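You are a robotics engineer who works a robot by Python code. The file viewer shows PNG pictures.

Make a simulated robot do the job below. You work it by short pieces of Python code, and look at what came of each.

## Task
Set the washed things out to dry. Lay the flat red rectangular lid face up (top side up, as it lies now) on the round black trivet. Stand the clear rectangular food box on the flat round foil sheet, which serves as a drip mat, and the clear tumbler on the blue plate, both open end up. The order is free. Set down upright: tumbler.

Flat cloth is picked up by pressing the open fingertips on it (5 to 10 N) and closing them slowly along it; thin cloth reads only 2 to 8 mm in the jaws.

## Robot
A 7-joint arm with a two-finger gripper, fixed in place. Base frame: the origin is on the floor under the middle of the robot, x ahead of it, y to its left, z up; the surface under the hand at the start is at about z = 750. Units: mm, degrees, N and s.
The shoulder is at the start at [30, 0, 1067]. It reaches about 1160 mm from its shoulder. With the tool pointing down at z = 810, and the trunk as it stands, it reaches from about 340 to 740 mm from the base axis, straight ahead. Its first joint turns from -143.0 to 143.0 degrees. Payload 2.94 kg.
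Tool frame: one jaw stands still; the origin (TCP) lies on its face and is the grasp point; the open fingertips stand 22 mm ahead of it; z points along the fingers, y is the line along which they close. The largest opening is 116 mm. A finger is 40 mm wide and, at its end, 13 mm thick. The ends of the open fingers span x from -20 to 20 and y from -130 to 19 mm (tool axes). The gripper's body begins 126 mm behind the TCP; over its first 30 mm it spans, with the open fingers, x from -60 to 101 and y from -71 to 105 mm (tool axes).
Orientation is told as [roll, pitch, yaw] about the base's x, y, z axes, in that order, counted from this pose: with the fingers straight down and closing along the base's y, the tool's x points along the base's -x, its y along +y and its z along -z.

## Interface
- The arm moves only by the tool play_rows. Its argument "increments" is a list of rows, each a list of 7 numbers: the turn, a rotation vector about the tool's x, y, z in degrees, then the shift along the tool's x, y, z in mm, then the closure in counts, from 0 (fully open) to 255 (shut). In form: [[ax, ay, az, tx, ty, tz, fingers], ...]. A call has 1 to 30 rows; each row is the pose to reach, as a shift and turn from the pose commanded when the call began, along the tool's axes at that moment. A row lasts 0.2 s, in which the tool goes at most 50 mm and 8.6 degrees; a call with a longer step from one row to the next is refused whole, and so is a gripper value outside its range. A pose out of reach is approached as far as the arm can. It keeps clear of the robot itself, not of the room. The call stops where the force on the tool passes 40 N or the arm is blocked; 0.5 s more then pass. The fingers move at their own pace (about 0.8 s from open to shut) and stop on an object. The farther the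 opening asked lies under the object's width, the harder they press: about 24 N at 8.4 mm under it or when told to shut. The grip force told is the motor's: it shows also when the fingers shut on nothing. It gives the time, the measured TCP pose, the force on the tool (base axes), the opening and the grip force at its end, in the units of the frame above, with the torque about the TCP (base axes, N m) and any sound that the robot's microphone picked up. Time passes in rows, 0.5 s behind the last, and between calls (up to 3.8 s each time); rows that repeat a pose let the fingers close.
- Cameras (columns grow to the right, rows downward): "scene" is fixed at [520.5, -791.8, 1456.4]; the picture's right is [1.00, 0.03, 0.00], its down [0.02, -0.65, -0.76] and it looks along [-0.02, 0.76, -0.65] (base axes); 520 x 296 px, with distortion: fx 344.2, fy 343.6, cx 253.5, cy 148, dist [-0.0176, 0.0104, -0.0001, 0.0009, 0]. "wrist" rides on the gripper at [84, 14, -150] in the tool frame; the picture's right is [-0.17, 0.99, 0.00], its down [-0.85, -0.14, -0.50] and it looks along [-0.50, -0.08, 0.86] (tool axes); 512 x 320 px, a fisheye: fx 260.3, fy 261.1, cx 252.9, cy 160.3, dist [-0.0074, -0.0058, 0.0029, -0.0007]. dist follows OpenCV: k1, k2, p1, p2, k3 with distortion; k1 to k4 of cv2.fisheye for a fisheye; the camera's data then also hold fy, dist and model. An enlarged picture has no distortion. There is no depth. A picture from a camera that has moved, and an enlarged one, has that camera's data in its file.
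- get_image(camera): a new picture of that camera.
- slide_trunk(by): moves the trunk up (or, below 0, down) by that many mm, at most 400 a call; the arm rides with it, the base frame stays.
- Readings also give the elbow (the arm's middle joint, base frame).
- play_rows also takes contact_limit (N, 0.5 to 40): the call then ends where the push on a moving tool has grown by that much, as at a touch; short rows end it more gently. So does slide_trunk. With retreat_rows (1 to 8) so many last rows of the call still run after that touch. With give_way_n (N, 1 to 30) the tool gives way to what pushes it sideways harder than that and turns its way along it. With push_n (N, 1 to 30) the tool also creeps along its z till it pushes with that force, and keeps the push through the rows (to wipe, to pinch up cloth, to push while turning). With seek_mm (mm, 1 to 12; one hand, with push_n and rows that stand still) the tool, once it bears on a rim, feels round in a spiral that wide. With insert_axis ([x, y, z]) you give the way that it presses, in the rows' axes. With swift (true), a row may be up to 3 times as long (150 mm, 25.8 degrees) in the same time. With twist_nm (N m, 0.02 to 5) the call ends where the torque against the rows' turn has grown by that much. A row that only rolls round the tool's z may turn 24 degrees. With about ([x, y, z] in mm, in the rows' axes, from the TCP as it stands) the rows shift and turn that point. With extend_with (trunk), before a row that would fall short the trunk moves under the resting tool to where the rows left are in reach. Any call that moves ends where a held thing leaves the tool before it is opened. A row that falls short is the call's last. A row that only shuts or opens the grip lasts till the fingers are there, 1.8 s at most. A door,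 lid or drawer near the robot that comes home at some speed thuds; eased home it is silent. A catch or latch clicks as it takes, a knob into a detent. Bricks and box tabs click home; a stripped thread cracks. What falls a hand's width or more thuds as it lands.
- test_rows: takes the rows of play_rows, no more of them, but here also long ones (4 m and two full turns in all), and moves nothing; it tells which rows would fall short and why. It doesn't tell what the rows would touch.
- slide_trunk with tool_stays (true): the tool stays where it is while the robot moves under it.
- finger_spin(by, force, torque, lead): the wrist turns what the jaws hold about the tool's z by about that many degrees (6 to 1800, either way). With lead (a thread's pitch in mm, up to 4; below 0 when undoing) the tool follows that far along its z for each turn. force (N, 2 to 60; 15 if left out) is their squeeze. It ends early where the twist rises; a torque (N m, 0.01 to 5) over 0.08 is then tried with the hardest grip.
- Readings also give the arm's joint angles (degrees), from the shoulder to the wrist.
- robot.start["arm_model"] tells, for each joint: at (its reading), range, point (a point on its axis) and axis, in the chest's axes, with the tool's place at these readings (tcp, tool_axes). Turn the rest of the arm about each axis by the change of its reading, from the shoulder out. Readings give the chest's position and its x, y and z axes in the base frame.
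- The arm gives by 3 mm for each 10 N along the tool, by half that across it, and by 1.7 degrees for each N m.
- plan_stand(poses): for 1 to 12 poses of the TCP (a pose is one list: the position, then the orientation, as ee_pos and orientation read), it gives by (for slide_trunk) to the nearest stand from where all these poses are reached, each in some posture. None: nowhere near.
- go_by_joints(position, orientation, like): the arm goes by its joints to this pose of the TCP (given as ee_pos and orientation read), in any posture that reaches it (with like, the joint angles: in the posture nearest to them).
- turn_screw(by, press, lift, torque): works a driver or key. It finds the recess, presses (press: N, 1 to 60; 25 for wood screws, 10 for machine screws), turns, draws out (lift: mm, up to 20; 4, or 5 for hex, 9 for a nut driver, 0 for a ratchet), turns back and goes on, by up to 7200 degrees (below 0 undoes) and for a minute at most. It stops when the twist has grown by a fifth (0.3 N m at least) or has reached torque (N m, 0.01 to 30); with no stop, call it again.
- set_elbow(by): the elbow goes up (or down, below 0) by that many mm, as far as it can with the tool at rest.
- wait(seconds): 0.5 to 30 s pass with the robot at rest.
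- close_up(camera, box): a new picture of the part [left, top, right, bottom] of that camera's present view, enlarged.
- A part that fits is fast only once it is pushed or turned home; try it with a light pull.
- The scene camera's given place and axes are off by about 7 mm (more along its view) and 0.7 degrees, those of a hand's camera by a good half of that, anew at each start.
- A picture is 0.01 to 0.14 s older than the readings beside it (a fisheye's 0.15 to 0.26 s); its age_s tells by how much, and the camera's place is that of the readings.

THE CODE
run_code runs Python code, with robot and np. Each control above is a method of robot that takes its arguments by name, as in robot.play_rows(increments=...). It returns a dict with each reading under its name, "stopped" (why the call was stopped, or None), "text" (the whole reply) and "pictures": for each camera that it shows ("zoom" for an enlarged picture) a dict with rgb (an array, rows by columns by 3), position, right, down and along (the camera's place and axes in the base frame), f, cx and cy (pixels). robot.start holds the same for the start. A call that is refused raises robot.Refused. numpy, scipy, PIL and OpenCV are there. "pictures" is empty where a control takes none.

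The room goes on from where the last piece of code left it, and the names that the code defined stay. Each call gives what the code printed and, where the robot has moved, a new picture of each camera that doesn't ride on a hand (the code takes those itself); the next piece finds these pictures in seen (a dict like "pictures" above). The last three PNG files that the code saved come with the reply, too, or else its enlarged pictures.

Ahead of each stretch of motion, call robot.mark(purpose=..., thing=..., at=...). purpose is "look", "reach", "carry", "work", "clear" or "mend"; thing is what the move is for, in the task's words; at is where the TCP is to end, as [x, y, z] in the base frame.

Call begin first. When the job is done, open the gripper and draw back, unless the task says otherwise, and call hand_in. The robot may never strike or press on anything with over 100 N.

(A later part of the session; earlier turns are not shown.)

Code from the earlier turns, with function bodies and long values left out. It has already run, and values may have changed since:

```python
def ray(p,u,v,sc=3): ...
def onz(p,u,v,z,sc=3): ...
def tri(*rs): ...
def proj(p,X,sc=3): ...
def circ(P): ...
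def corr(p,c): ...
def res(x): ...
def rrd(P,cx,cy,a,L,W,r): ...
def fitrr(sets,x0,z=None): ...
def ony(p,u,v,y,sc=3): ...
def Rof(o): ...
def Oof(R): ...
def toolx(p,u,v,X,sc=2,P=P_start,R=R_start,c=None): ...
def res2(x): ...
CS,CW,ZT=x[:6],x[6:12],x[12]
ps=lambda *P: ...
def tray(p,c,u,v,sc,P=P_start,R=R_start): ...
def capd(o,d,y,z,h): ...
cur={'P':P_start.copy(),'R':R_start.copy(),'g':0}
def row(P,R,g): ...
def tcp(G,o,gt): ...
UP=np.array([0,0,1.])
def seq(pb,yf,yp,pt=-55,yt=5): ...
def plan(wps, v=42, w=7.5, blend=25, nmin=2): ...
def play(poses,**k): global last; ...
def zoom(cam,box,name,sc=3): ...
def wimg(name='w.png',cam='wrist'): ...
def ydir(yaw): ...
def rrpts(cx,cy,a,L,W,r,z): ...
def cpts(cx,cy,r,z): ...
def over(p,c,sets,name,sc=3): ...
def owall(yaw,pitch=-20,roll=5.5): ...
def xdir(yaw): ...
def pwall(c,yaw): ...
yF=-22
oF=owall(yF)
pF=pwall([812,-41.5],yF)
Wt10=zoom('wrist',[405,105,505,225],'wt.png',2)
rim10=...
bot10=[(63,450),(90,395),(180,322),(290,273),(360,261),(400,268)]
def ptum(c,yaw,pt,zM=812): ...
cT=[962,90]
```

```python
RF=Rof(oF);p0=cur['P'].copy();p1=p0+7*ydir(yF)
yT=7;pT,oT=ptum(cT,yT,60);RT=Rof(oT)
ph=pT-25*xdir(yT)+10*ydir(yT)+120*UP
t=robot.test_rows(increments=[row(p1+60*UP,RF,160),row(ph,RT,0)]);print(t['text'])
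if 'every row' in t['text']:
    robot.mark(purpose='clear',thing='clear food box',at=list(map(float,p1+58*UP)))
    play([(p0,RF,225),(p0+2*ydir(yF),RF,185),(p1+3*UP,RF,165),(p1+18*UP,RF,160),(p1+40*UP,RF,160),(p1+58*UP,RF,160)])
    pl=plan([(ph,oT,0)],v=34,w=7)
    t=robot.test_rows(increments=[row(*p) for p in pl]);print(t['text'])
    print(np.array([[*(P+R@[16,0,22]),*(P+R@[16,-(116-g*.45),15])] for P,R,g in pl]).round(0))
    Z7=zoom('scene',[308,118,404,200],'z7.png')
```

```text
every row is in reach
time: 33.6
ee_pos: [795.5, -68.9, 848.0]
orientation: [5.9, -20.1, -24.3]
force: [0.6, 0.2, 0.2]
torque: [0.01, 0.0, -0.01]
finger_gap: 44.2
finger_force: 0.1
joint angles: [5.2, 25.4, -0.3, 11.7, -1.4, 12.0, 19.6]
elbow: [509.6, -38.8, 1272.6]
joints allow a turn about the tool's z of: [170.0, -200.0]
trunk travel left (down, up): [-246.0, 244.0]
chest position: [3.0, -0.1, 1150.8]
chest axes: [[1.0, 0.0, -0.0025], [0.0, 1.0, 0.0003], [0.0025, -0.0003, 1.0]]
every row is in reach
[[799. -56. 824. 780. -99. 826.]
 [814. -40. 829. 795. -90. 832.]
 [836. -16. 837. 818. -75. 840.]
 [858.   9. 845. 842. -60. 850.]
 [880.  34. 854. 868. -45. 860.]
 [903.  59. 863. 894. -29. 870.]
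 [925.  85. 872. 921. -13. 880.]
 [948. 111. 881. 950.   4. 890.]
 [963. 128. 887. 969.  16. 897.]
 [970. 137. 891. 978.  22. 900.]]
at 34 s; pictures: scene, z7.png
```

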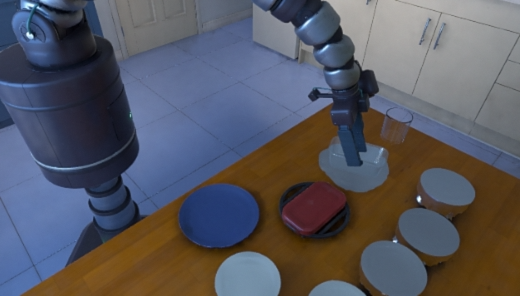

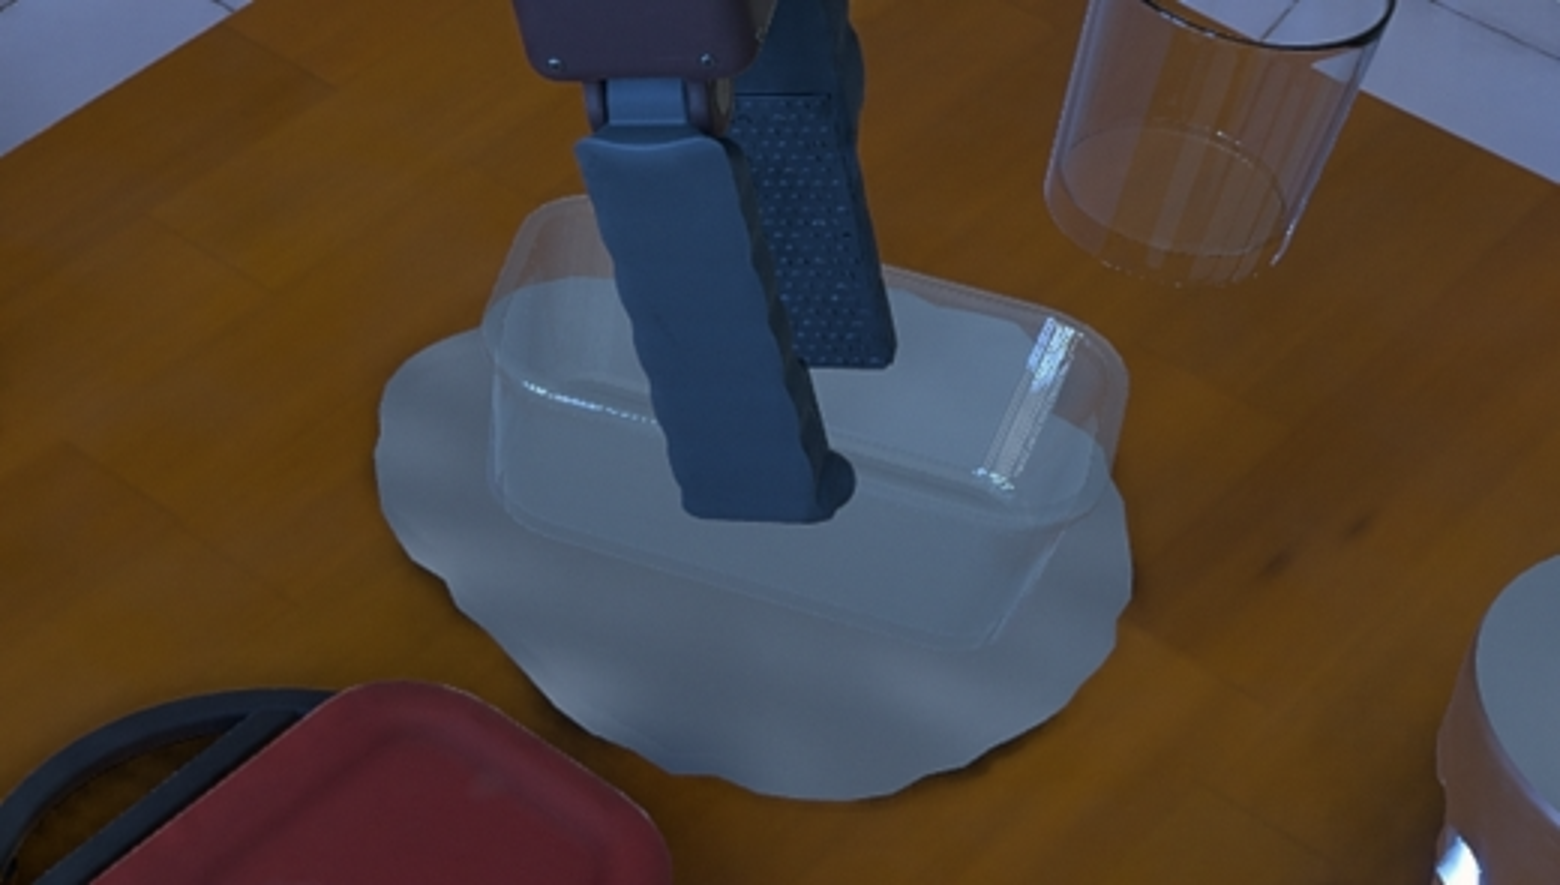

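```python
robot.mark(purpose='reach',thing='clear tumbler',at=list(map(float,pT)))
pl=plan([((cur['P']+ph)/2+20*UP,list((np.array(oF)+oT)/2),70),(ph,oT,0)],v=32,w=7,blend=80)
t=robot.test_rows(increments=[row(*p) for p in pl]);print(t['text'])
if 'every row' in t['text']:
    play(pl);print(cur['P'],oT)
    W11=wimg();over(W11,CW,[cpts(*cT,39.8,841.5),cpts(*cT,34.6,750)],'w.png')
    uv=proj(corr(W11,CW),np.r_[cpts(*cT,39.8,841.5),cpts(*cT,34.6,750)],1);print(uv.min(0),uv.max(0))
    Wt11=zoom('wrist',[*np.maximum(uv.min(0)-12,0),*(uv.max(0)+12)],'wt.png',2)
```

```text
every row is in reach
time: 36.8
ee_pos: [957.0, 135.8, 917.3]
orientation: [-5.8, -59.6, 12.0]
force: [1.0, 0.0, -1.1]
torque: [0.0, -0.03, 0.01]
finger_gap: 116.1
finger_force: 0.1
joint angles: [19.0, 31.9, -19.7, 5.1, -70.6, 5.3, 70.9]
elbow: [502.8, 41.0, 1170.2]
joints allow a turn about the tool's z of: [130.0, -330.0]
trunk travel left (down, up): [-246.0, 244.0]
chest position: [3.1, 0.4, 1150.8]
chest axes: [[1.0, -0.0001, -0.0026], [0.0001, 1.0, -0.0002], [0.0026, 0.0002, 1.0]]
[959.04 137.32 915.34] [np.float64(-6.181955816196861), np.float64(-59.855097542825106), np.float64(12.351125185545342)]
[132.12 -56.88] [239.82  78.55]
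at 37 s; pictures: scene, w.png, wt.png
```

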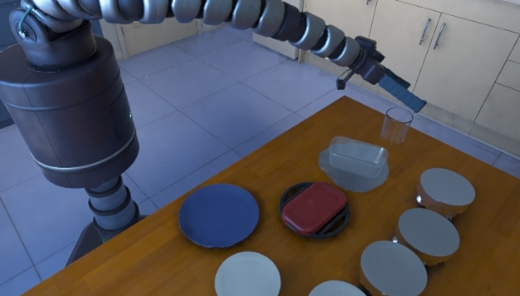

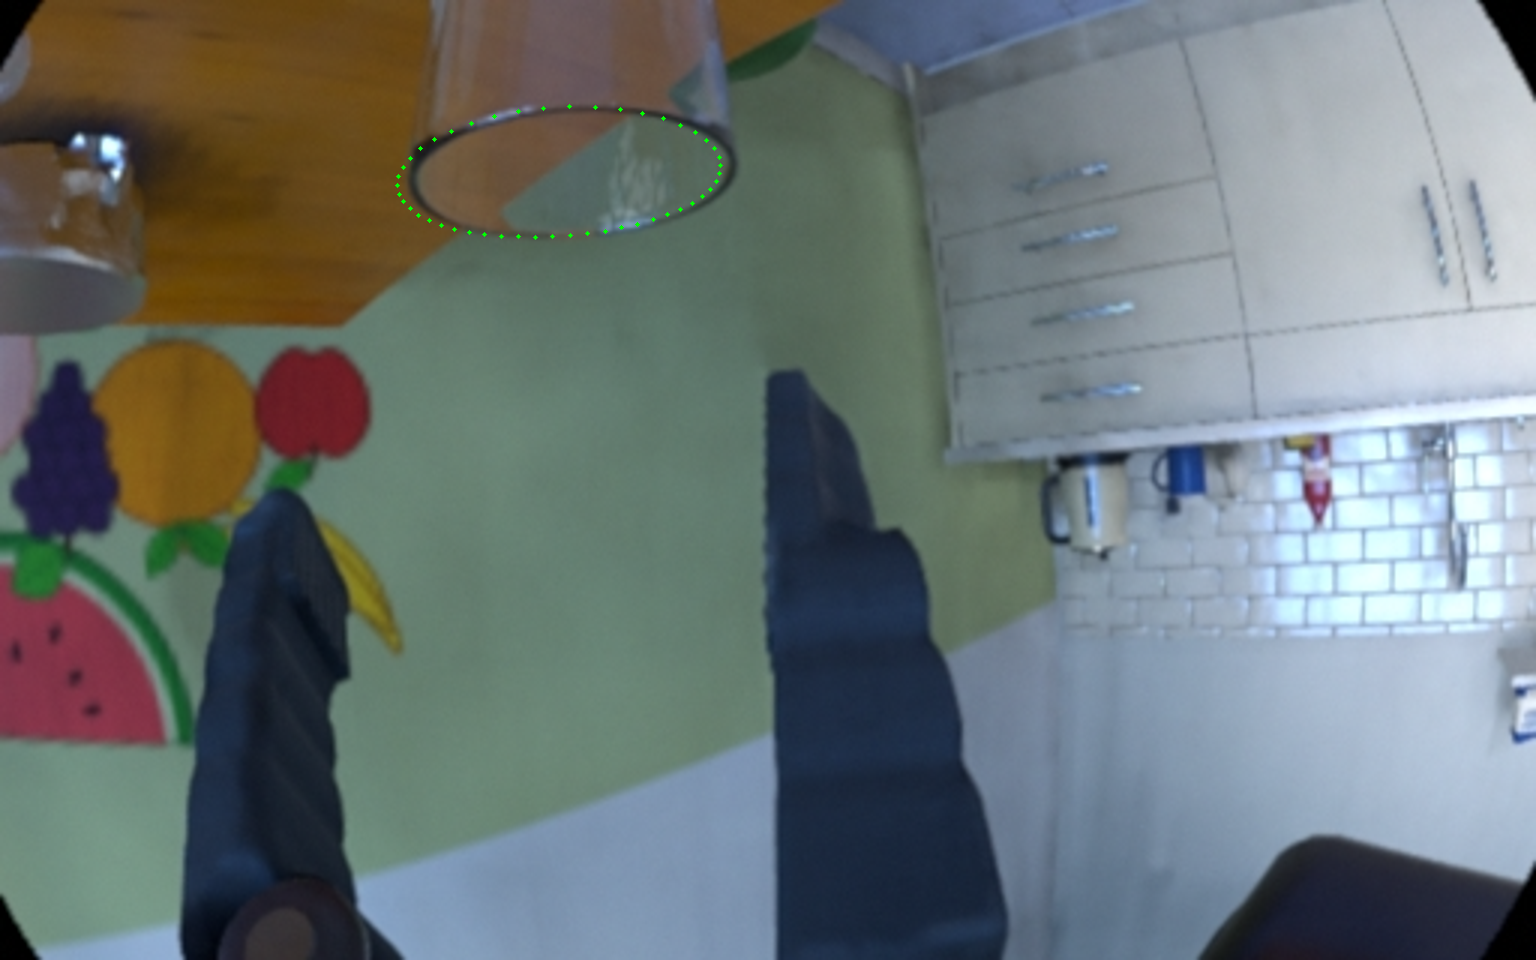

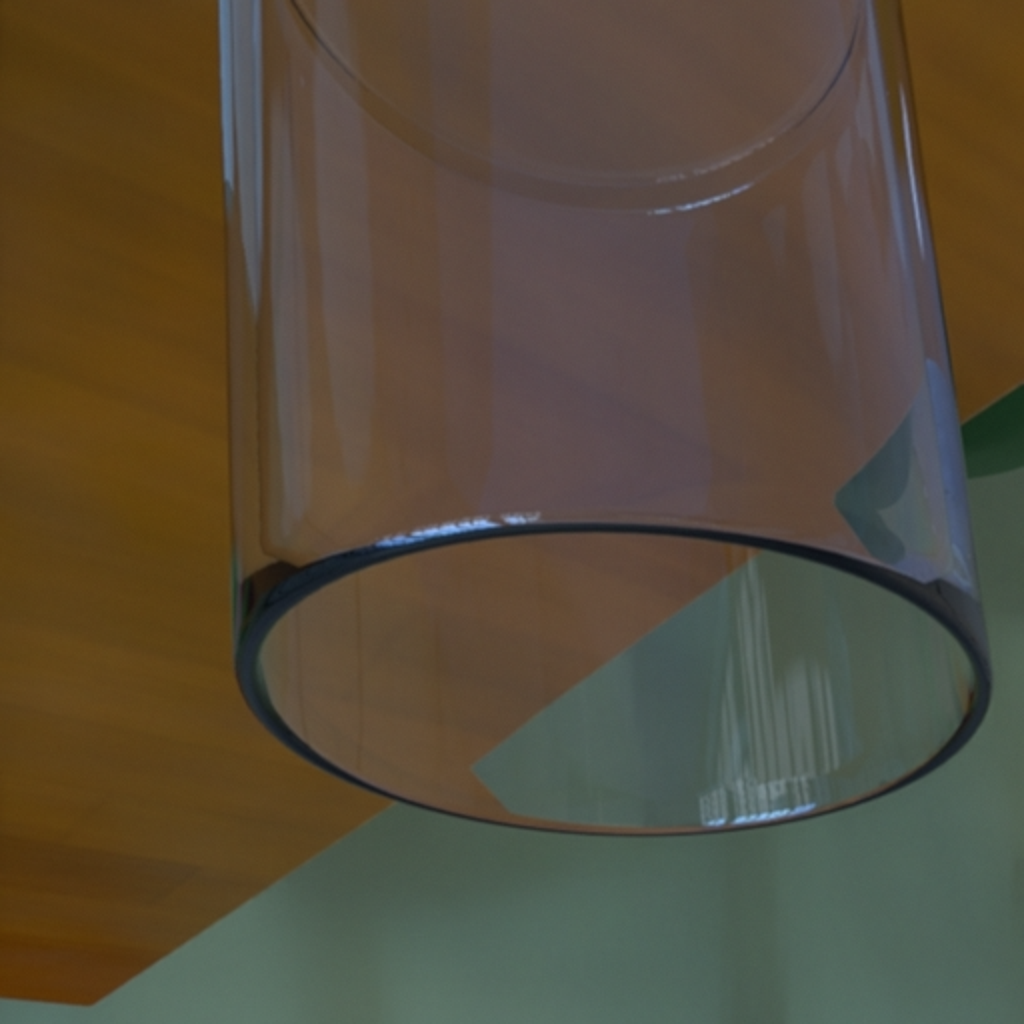

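```python
rim11=[(234,660),(250,710),(310,762),(400,803),(520,828),(660,836),(800,818),(900,788),(965,745),(993,685),(975,628),(900,578),(800,548),(660,527),(520,527),(400,545),(300,578)]
for z in (840,841.5,843): print(z,circ([onz(corr(Wt11,CW),*q,z,2) for q in rim11]))
Rm=Rof(last['orientation']);Pc=Wt11['position']-Rm@[84,14,-150];print(Pc,last['ee_pos'],cur['P'])
c=circ([onz(corr(Wt11,CW),*q,841.5,2) for q in rim11])[0]
for P in (Pc,np.array(last['ee_pos']),cur['P']):
    print([round(float((P+Rm@q-[c[0],c[1],0])@ydir(yT)),1) for q in ([16,0,22],[0,0,0],[0,-117,-6],[0,-100,-36])])
# wall taper from the silhouette
for q in [(219,20),(225,200),(229,400),(233,600),(902,20),(928,200),(958,400),(982,580)]:
    o,d=ray(corr(Wt11,CW),*q,2);t_=(c[:2]-o[:2])@d[:2]/(d[:2]@d[:2]);X=o+t_*d;print(round(X[2],1),round(np.linalg.norm(X[:2]-c[:2]),1))
```

```text
840 (array([967.67,  92.93,  41.59]), np.float64(0.9))
841.5 (array([964.19,  93.57,  40.8 ]), np.float64(0.9))
843 (array([960.71,  94.2 ,  40.02]), np.float64(0.9))
[956.43 136.89 918.15] [957.0, 135.8, 917.3] [959.04 137.32 915.34]
[42.7, 43.9, -72.7, -55.0]
[41.5, 42.8, -73.9, -56.1]
[42.8, 44.1, -72.6, -54.9]
771.2 37.2
790.6 38.1
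812.1 39.5
833.4 40.8
764.7 37.5
785.8 38.6
809.2 39.9
830.1 40.7
at 37 s; pictures: none, as the robot has not moved
```

```python
cT=[961.5,94];pT,oT=ptum(cT,yT,60)
robot.mark(purpose='reach',thing='clear tumbler',at=list(map(float,pT)))
q=cur['P']+8*ydir(yT)-8*UP
play([((cur['P']+q)/2,RT,0),(q,RT,0)])
Rm=Rof(last['orientation']);cl=[float((np.array(last['ee_pos'])+Rm@a-[*cT,0])@ydir(yT)) for a in ([16,0,22],[0,-117,-6])];print(cl)
if cl[0]>46 and cl[1]<-55:
    last=robot.slide_trunk(by=-100);print(last['text']);cur['P']=cur['P']-100*UP
    W12=wimg();over(W12,CW,[cpts(*cT,40,842.5),cpts(*cT,35,750)],'w.png')
    uv=proj(corr(W12,CW),np.r_[cpts(*cT,39.8,841.5),cpts(*cT,34.6,750)],1)
    Wt12=zoom('wrist',[*np.maximum(uv.min(0)-20,0),*(uv.max(0)+20)],'wt.png',2)
    Z12=zoom('scene',[315,85,440,175],'z.png')
```

```text
time: 37.8
ee_pos: [956.1, 144.4, 909.9]
orientation: [-5.9, -59.5, 12.0]
force: [-0.2, 0.3, 0.3]
torque: [0.01, 0.03, 0.01]
finger_gap: 116.1
finger_force: 0.0
joint angles: [18.2, 32.6, -19.6, 4.6, -70.9, 5.6, 70.3]
elbow: [501.3, 51.2, 1160.0]
joints allow a turn about the tool's z of: [130.0, -330.0]
trunk travel left (down, up): [-246.0, 244.0]
chest position: [3.7, 0.8, 1151.2]
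chest axes: [[1.0, 0.0, -0.0026], [0.0, 1.0, -0.0002], [0.0026, 0.0002, 1.0]]
[49.36519092258704, -65.9918859379907]
time: 39.5
ee_pos: [956.0, 146.1, 811.9]
orientation: [-6.0, -59.7, 12.1]
force: [0.1, -0.1, -0.5]
torque: [-0.02, 0.02, 0.04]
finger_gap: 116.1
finger_force: 0.0
joint angles: [17.9, 32.7, -19.4, 4.5, -72.0, 5.6, 71.1]
elbow: [501.9, 47.3, 1062.7]
trunk travel left (down, up): [-146.0, 344.0]
chest position: [2.8, 1.7, 1054.5]
chest axes: [[1.0, 0.0, -0.0026], [0.0, 1.0, -0.0003], [0.0026, 0.0003, 1.0]]
at 39 s; pictures: scene, w.png, wt.png, z.png
```

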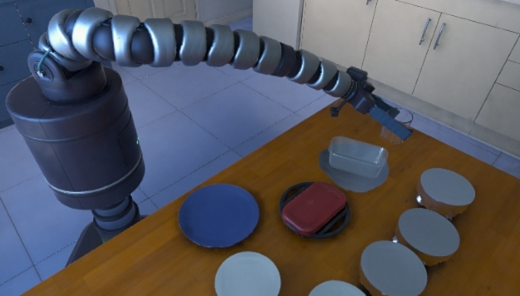

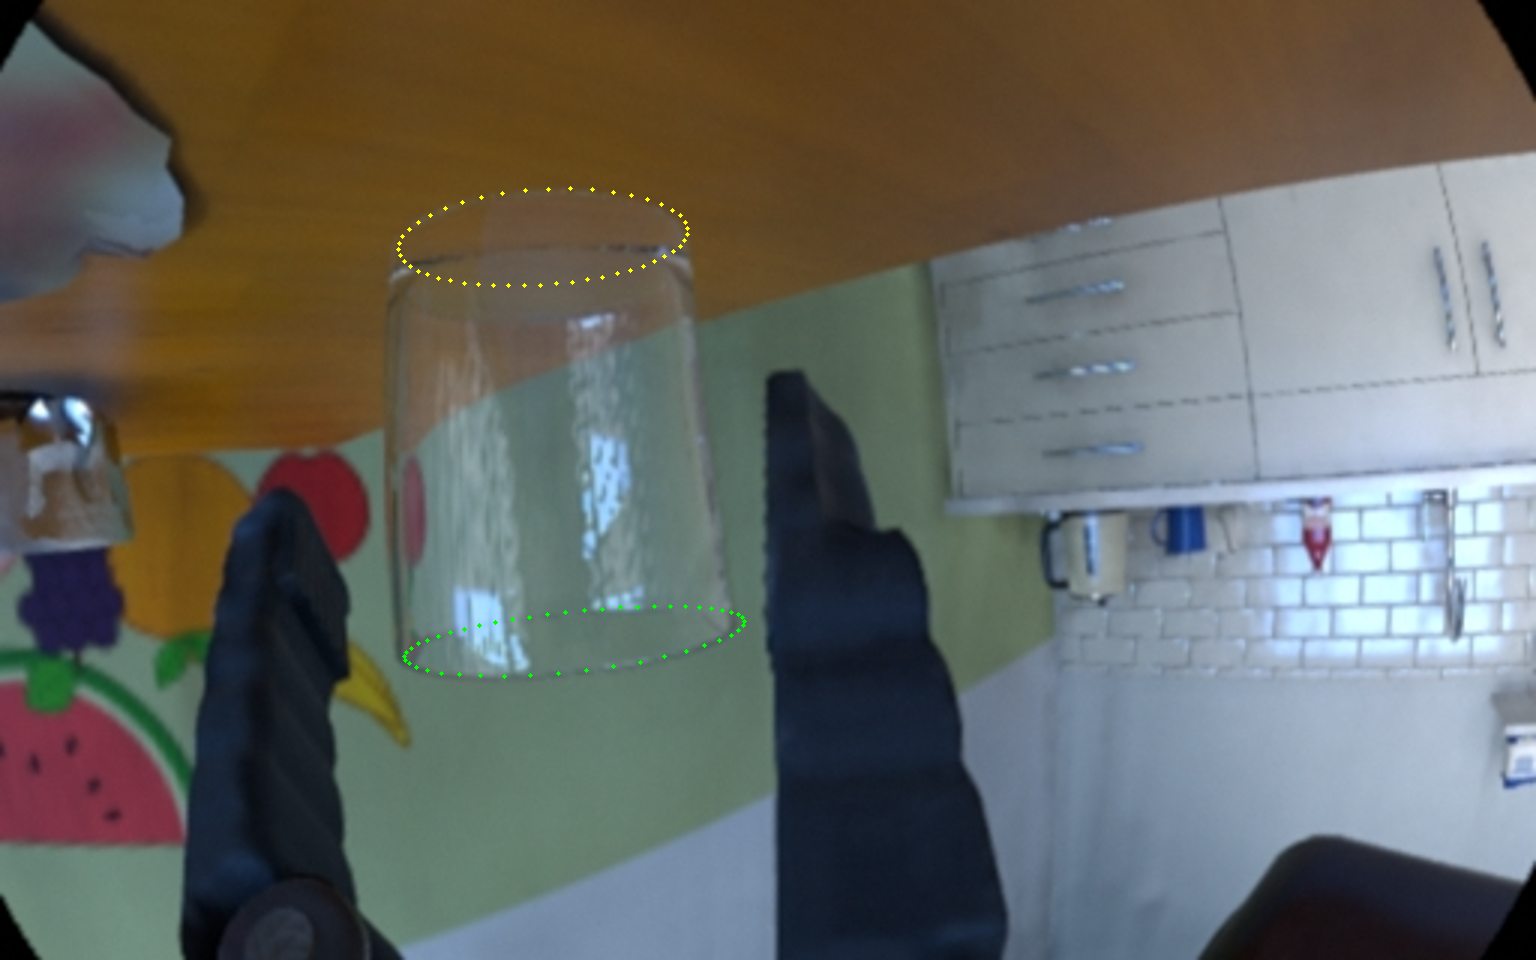

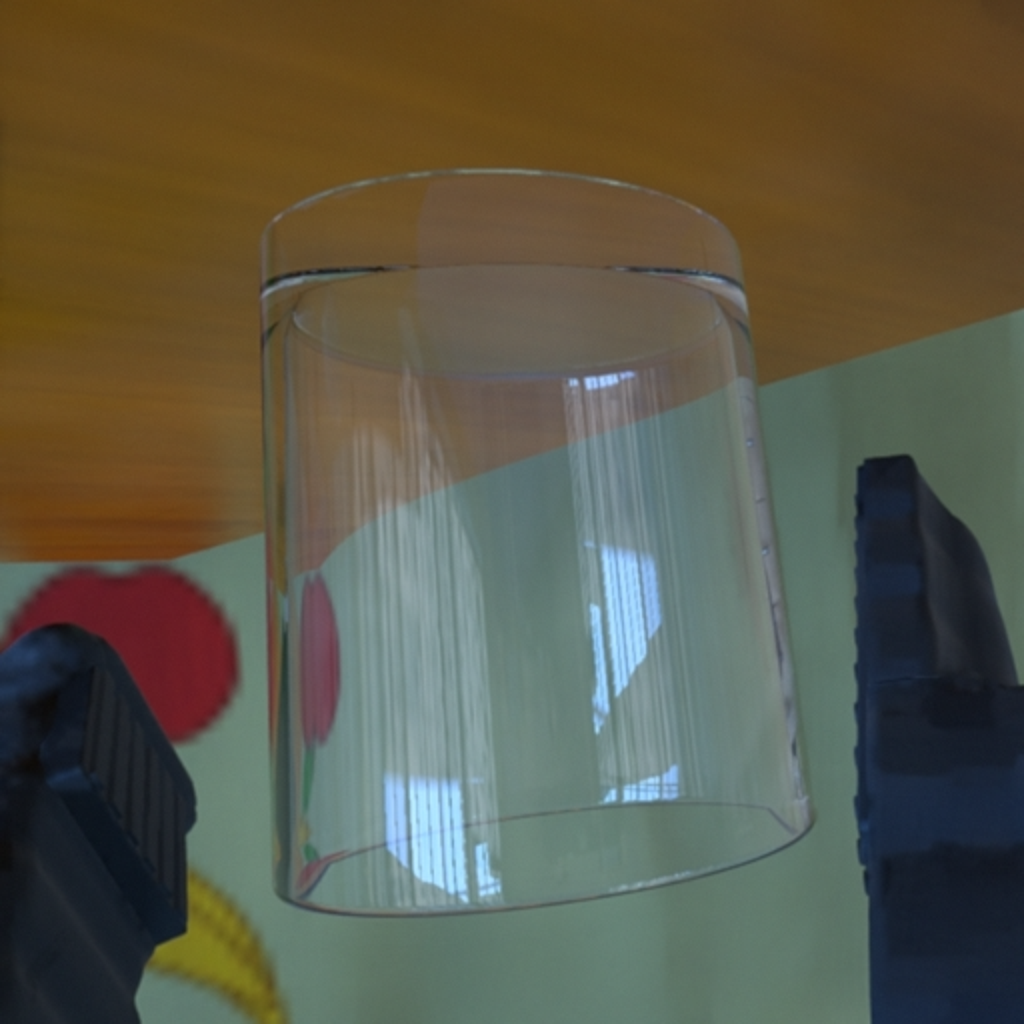

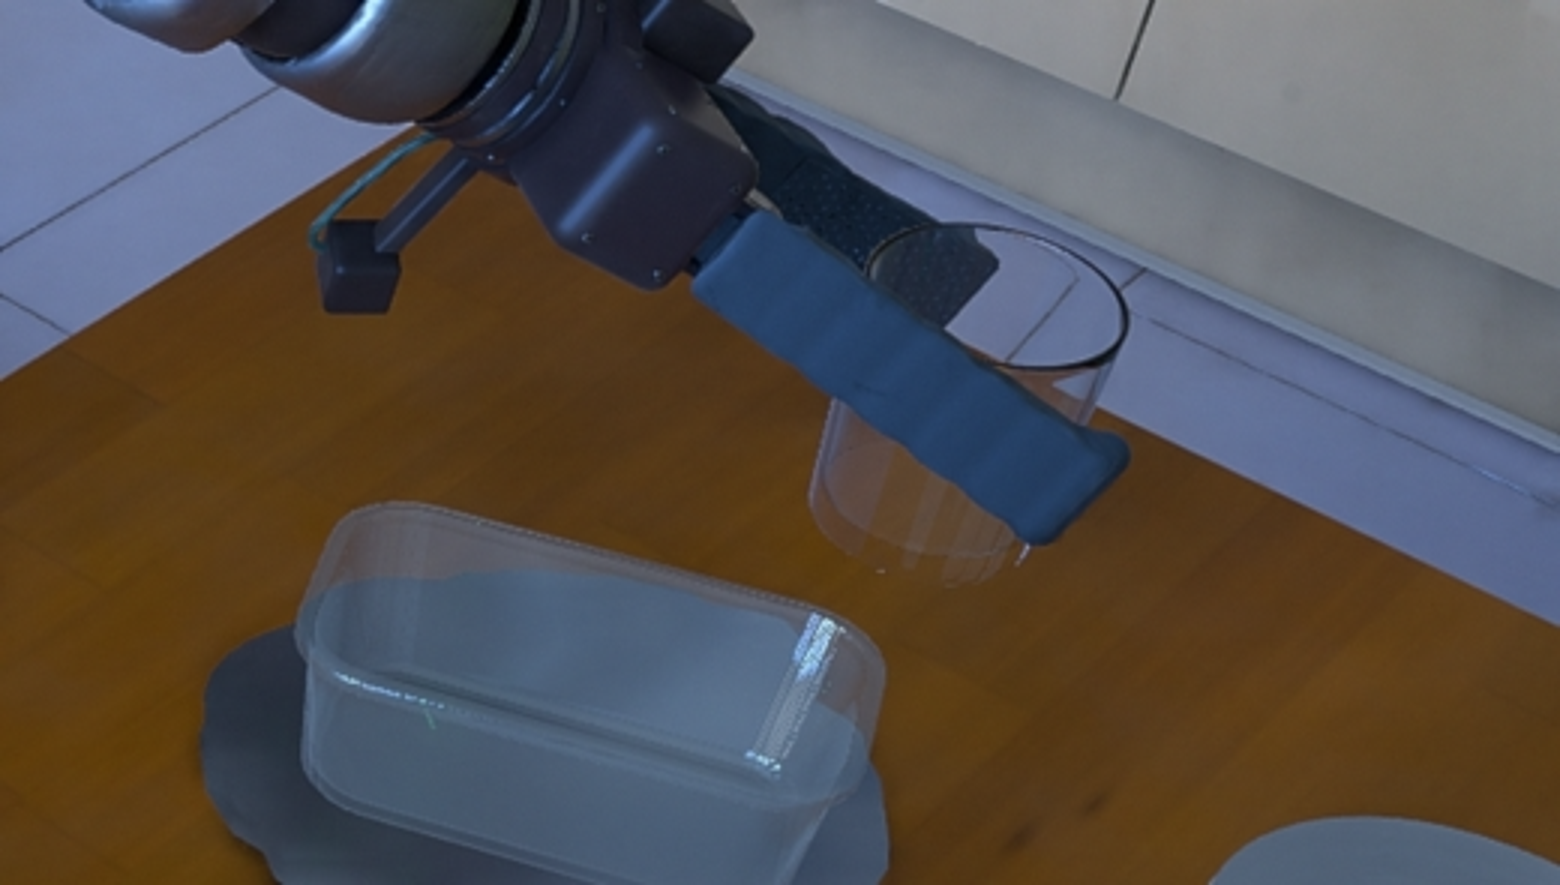

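```python
Rm=Rof(last['orientation']);Pc=Wt12['position']-Rm@[84,14,-150];print(Pc)
cur['P']=(Pc+last['ee_pos'])/2
cT=[961.5,93.4];pT,oT=ptum(cT,yT,60);pT=pT+.7*ydir(yT);print(pT)
pl=plan([(pT+5*ydir(yT),oT,10)],v=13)+[(pT+2*ydir(yT),RT,35),(pT,RT,55),(pT,RT,75),(pT,RT,110)]
t=robot.test_rows(increments=[row(*p) for p in pl]);print(t['text'])
for yp in (-90,-80,-70,25,35,45):
    pP,oP=ptum([431.3,-247.6],yp,60,817)
    S=[(pT,oT),(pT+[-8,0,95],oT)]+[(pT*(1-a)+pP*a+95*UP,list(np.array(oT)*(1-a)+np.array(oP)*a)) for a in (.2,.4,.6,.8)]+[(pP+70*UP,oP),(pP-4*UP,oP),(pP+110*UP-40*xdir(yp),oP)]
    print(yp,robot.test_rows(increments=[row(P,Rof(o),0) for P,o in S])['text'][:300])
if 'every row' in t['text']:
    play(pl)
    W13=wimg();over(W13,CW,[cpts(*cT,40,842.5),cpts(*cT,35,750)],'w.png')
    Wt13=zoom('wrist',[90,70,290,290],'wt.png',2)
    Z13=zoom('scene',[335,85,440,165],'z.png')
```

```text
[956.55 144.97 811.2 ]
[984.48 134.53 795.34]
every row is in reach
-90 every row is in reach
-80 every row is in reach
-70 every row is in reach
25 every row is in reach
35 would fall short: row 3, 4, 5, 6, 7, 8, 9 (row 3: joint 3 at its end (1 is at the shoulder); short by 14.0 mm and 1.0 degrees; another posture of the arm reaches the last pose; with extend_with the robot looks for a place from which the rows are in reach)
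45 would fall short: row 3, 4, 5, 6, 7, 8, 9 (row 3: joint 3 at its end (1 is at the shoulder); short by 16.0 mm and 1.0 degrees; another posture of the arm reaches the last pose; with extend_with the robot looks for a place from which the rows are in reach)
time: 42.3
ee_pos: [985.5, 134.2, 794.1]
orientation: [-6.4, -59.6, 12.4]
force: [-0.1, -0.7, 2.4]
mean force: [0.79, -0.3, 2.48]
torque: [-0.01, -0.02, 0.02]
finger_gap: 83.7
finger_force: 22.7
joint angles: [-5.2, 33.3, -2.8, 3.6, -42.0, 2.7, 40.0]
elbow: [519.1, 71.6, 1044.4]
joints allow a turn about the tool's z of: [190.0, -210.0]
trunk travel left (down, up): [-146.0, 344.0]
chest position: [2.7, 0.8, 1054.7]
chest axes: [[1.0, -0.0003, -0.0025], [0.0003, 1.0, -0.0003], [0.0025, 0.0003, 1.0]]
at 42 s; pictures: scene, w.png, wt.png, z.png
```

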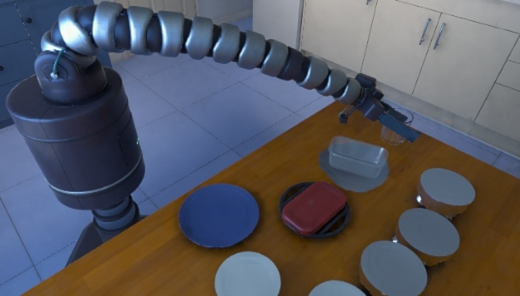

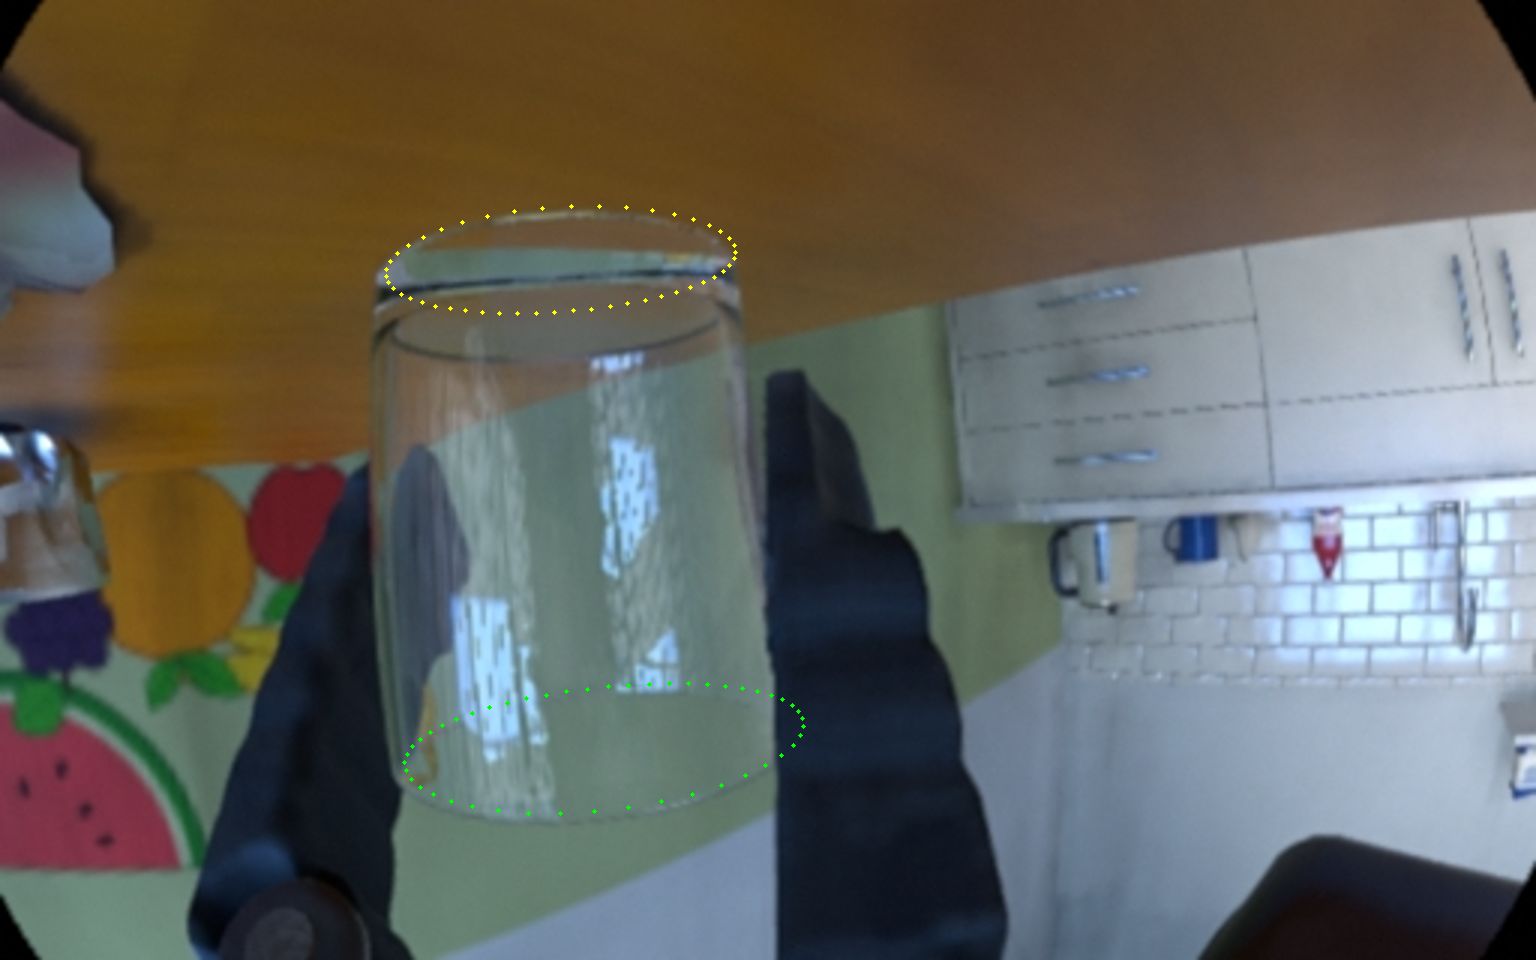

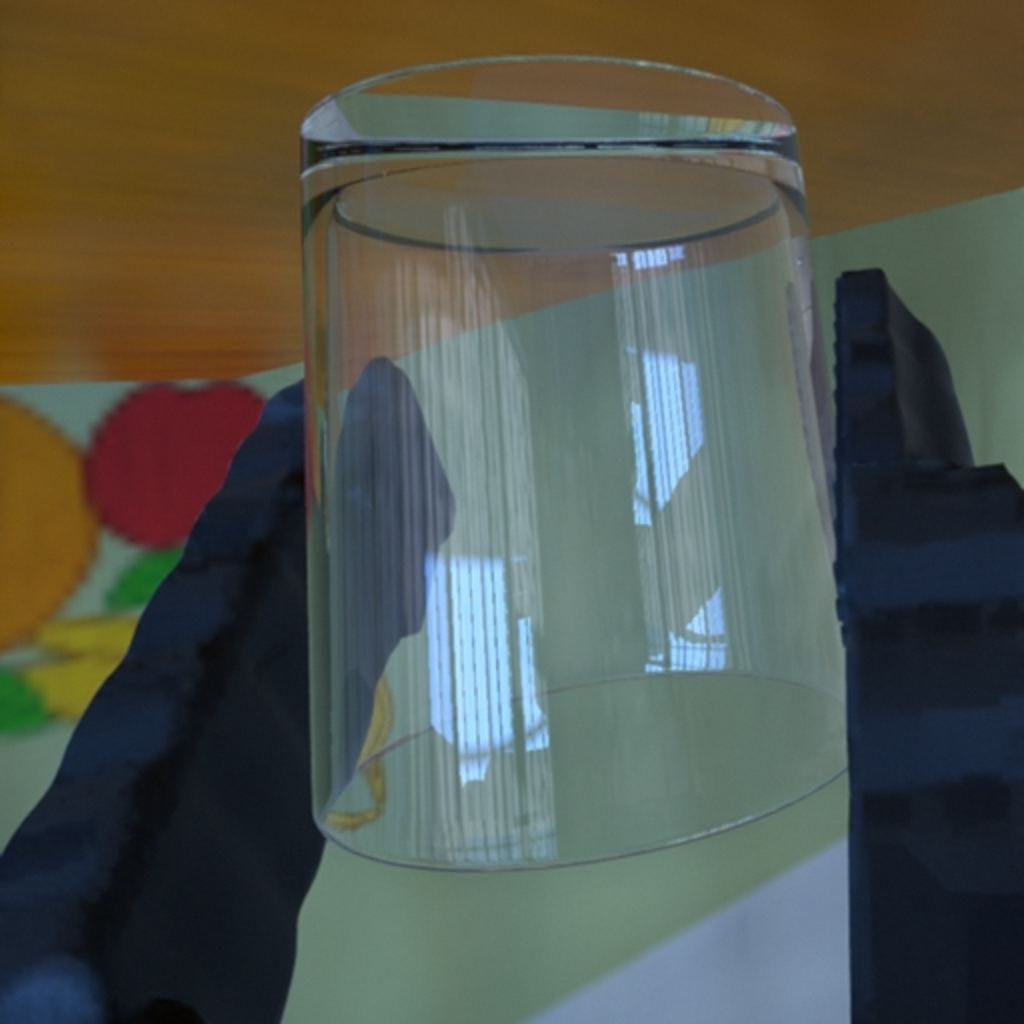

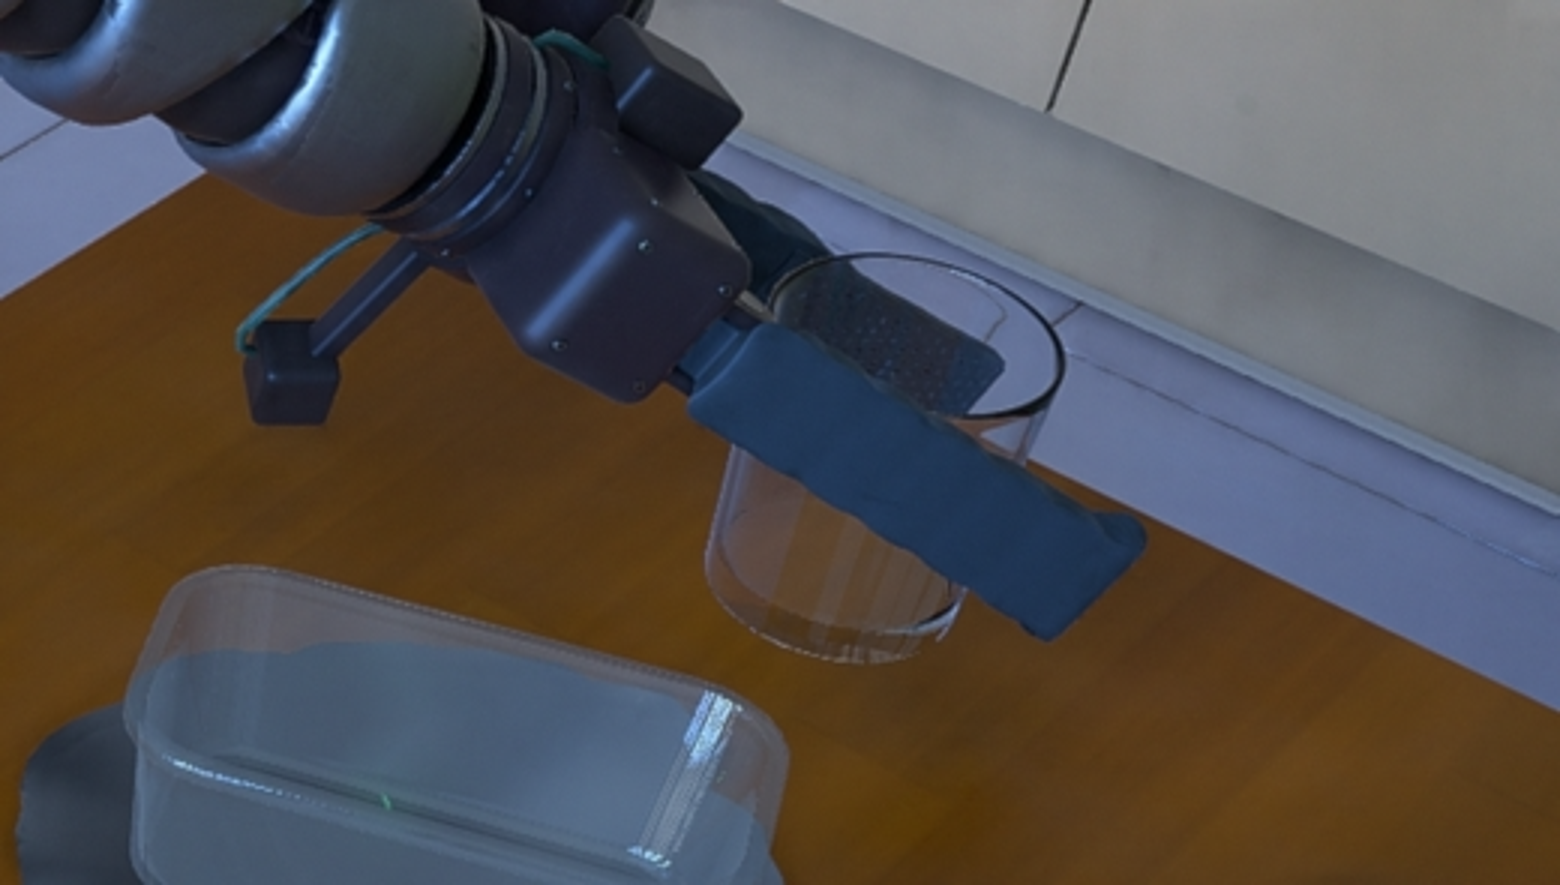

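```python
pP,oP=ptum([431.3,-247.6],-80,60,817)
robot.mark(purpose='carry',thing='clear tumbler',at=list(map(float,pP)))
play(plan([(pT+22*UP-3*xdir(yT),oT,110)],v=14))
Wt14=zoom('wrist',[90,70,290,290],'wt.png',2)
```

```text
time: 44.1
ee_pos: [980.3, 133.6, 816.1]
orientation: [-6.1, -60.0, 12.3]
force: [0.3, -0.8, -2.9]
torque: [0.11, -0.11, -0.01]
finger_gap: 83.7
finger_force: 22.5
joint angles: [-12.1, 31.3, 2.1, 5.9, -44.2, 1.0, 42.2]
elbow: [521.1, 80.7, 1075.9]
joints allow a turn about the tool's z of: [200.0, -230.0]
trunk travel left (down, up): [-146.0, 344.0]
chest position: [3.1, 1.1, 1054.7]
chest axes: [[1.0, -0.0001, -0.0029], [0.0001, 1.0, -0.0006], [0.0029, 0.0006, 1.0]]
at 44 s; pictures: scene, wt.png
```

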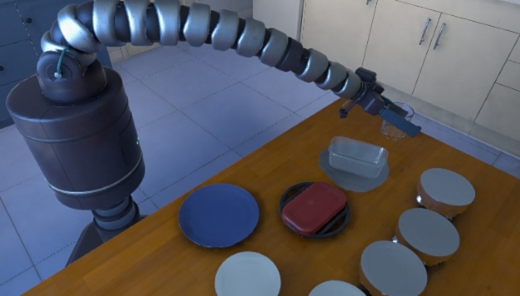

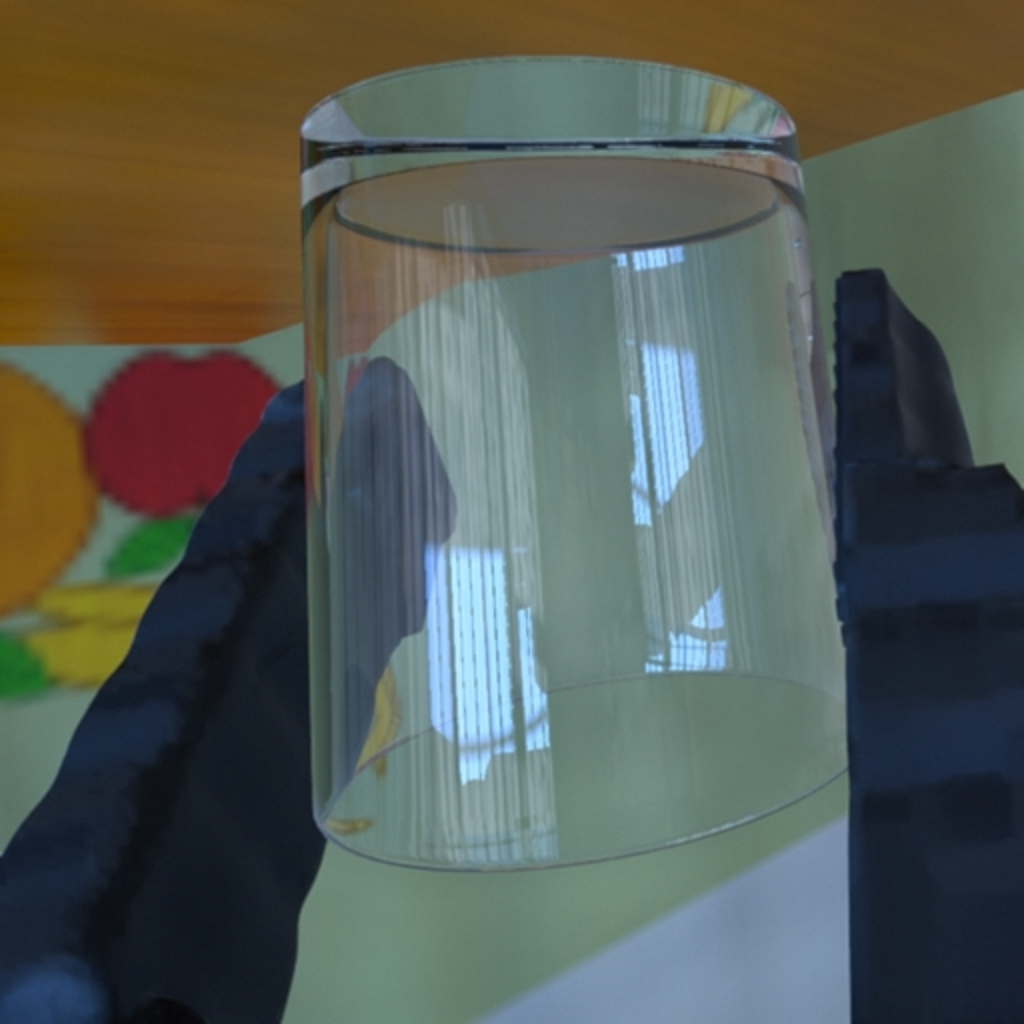

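```python
ok={}
for yp in (-70,-75,-80,-90):
    pP,oP=ptum([431,-247.5],yp,60,817);pP=pP+1.2*ydir(yp)
    o1=owall(yT-4,-60,-3.1);om=owall((yT+yp)/2,-60,-3.1)
    pl=plan([(pT+[-35,-5,92],o1,110),((pT+pP)/2+[0,15,92],om,110),(pP+62*UP,oP,110),(pP+16*UP,oP,110)],v=34,w=6,blend=40)
    t=robot.test_rows(increments=[row(*p) for p in pl]+[row(pP-5*UP,Rof(oP),110),row(pP+90*UP-70*xdir(yp)+8*ydir(yp),Rof(oP),0)]);print(yp,len(pl),t['text'])
    if 'every row' in t['text']: ok[yp]=(pl,pP,oP)
yP=next((y for y in (-75,-80,-70,-90) if y in ok),None)
if yP is not None:
    pl,pP,oP=ok[yP];RP=Rof(oP)
    robot.mark(purpose='carry',thing='clear tumbler',at=list(map(float,pP)))
    play(pl);print(cur['P'])
    W15=wimg();over(W15,CW,[cpts(431.25,-247.6,100.4,766.5)],'w.png')
    Wt15=zoom('wrist',[90,70,290,290],'wt.png',2)
    Z15=zoom('scene',[168,160,272,254],'z.png')
```

```text
-70 24 every row is in reach
-75 24 every row is in reach
-80 24 every row is in reach
-90 25 every row is in reach
time: 50.8
ee_pos: [475.8, -264.3, 815.2]
orientation: [-6.3, -60.1, -69.4]
force: [0.0, -0.7, -2.8]
torque: [-0.06, -0.11, -0.01]
finger_gap: 83.7
finger_force: 21.6
joint angles: [9.5, 18.6, -31.7, 30.8, -52.4, 8.9, 168.6]
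elbow: [372.5, 118.2, 1149.9]
joints allow a turn about the tool's z of: [10.0, -350.0]
trunk travel left (down, up): [-146.0, 344.0]
chest position: [2.1, 0.5, 1050.1]
chest axes: [[1.0, 0.0, -0.0019], [0.0, 1.0, 0.0], [0.0019, 0.0, 1.0]]
[ 475.41 -264.4   816.34]
at 51 s; pictures: scene, w.png, wt.png, z.png
```

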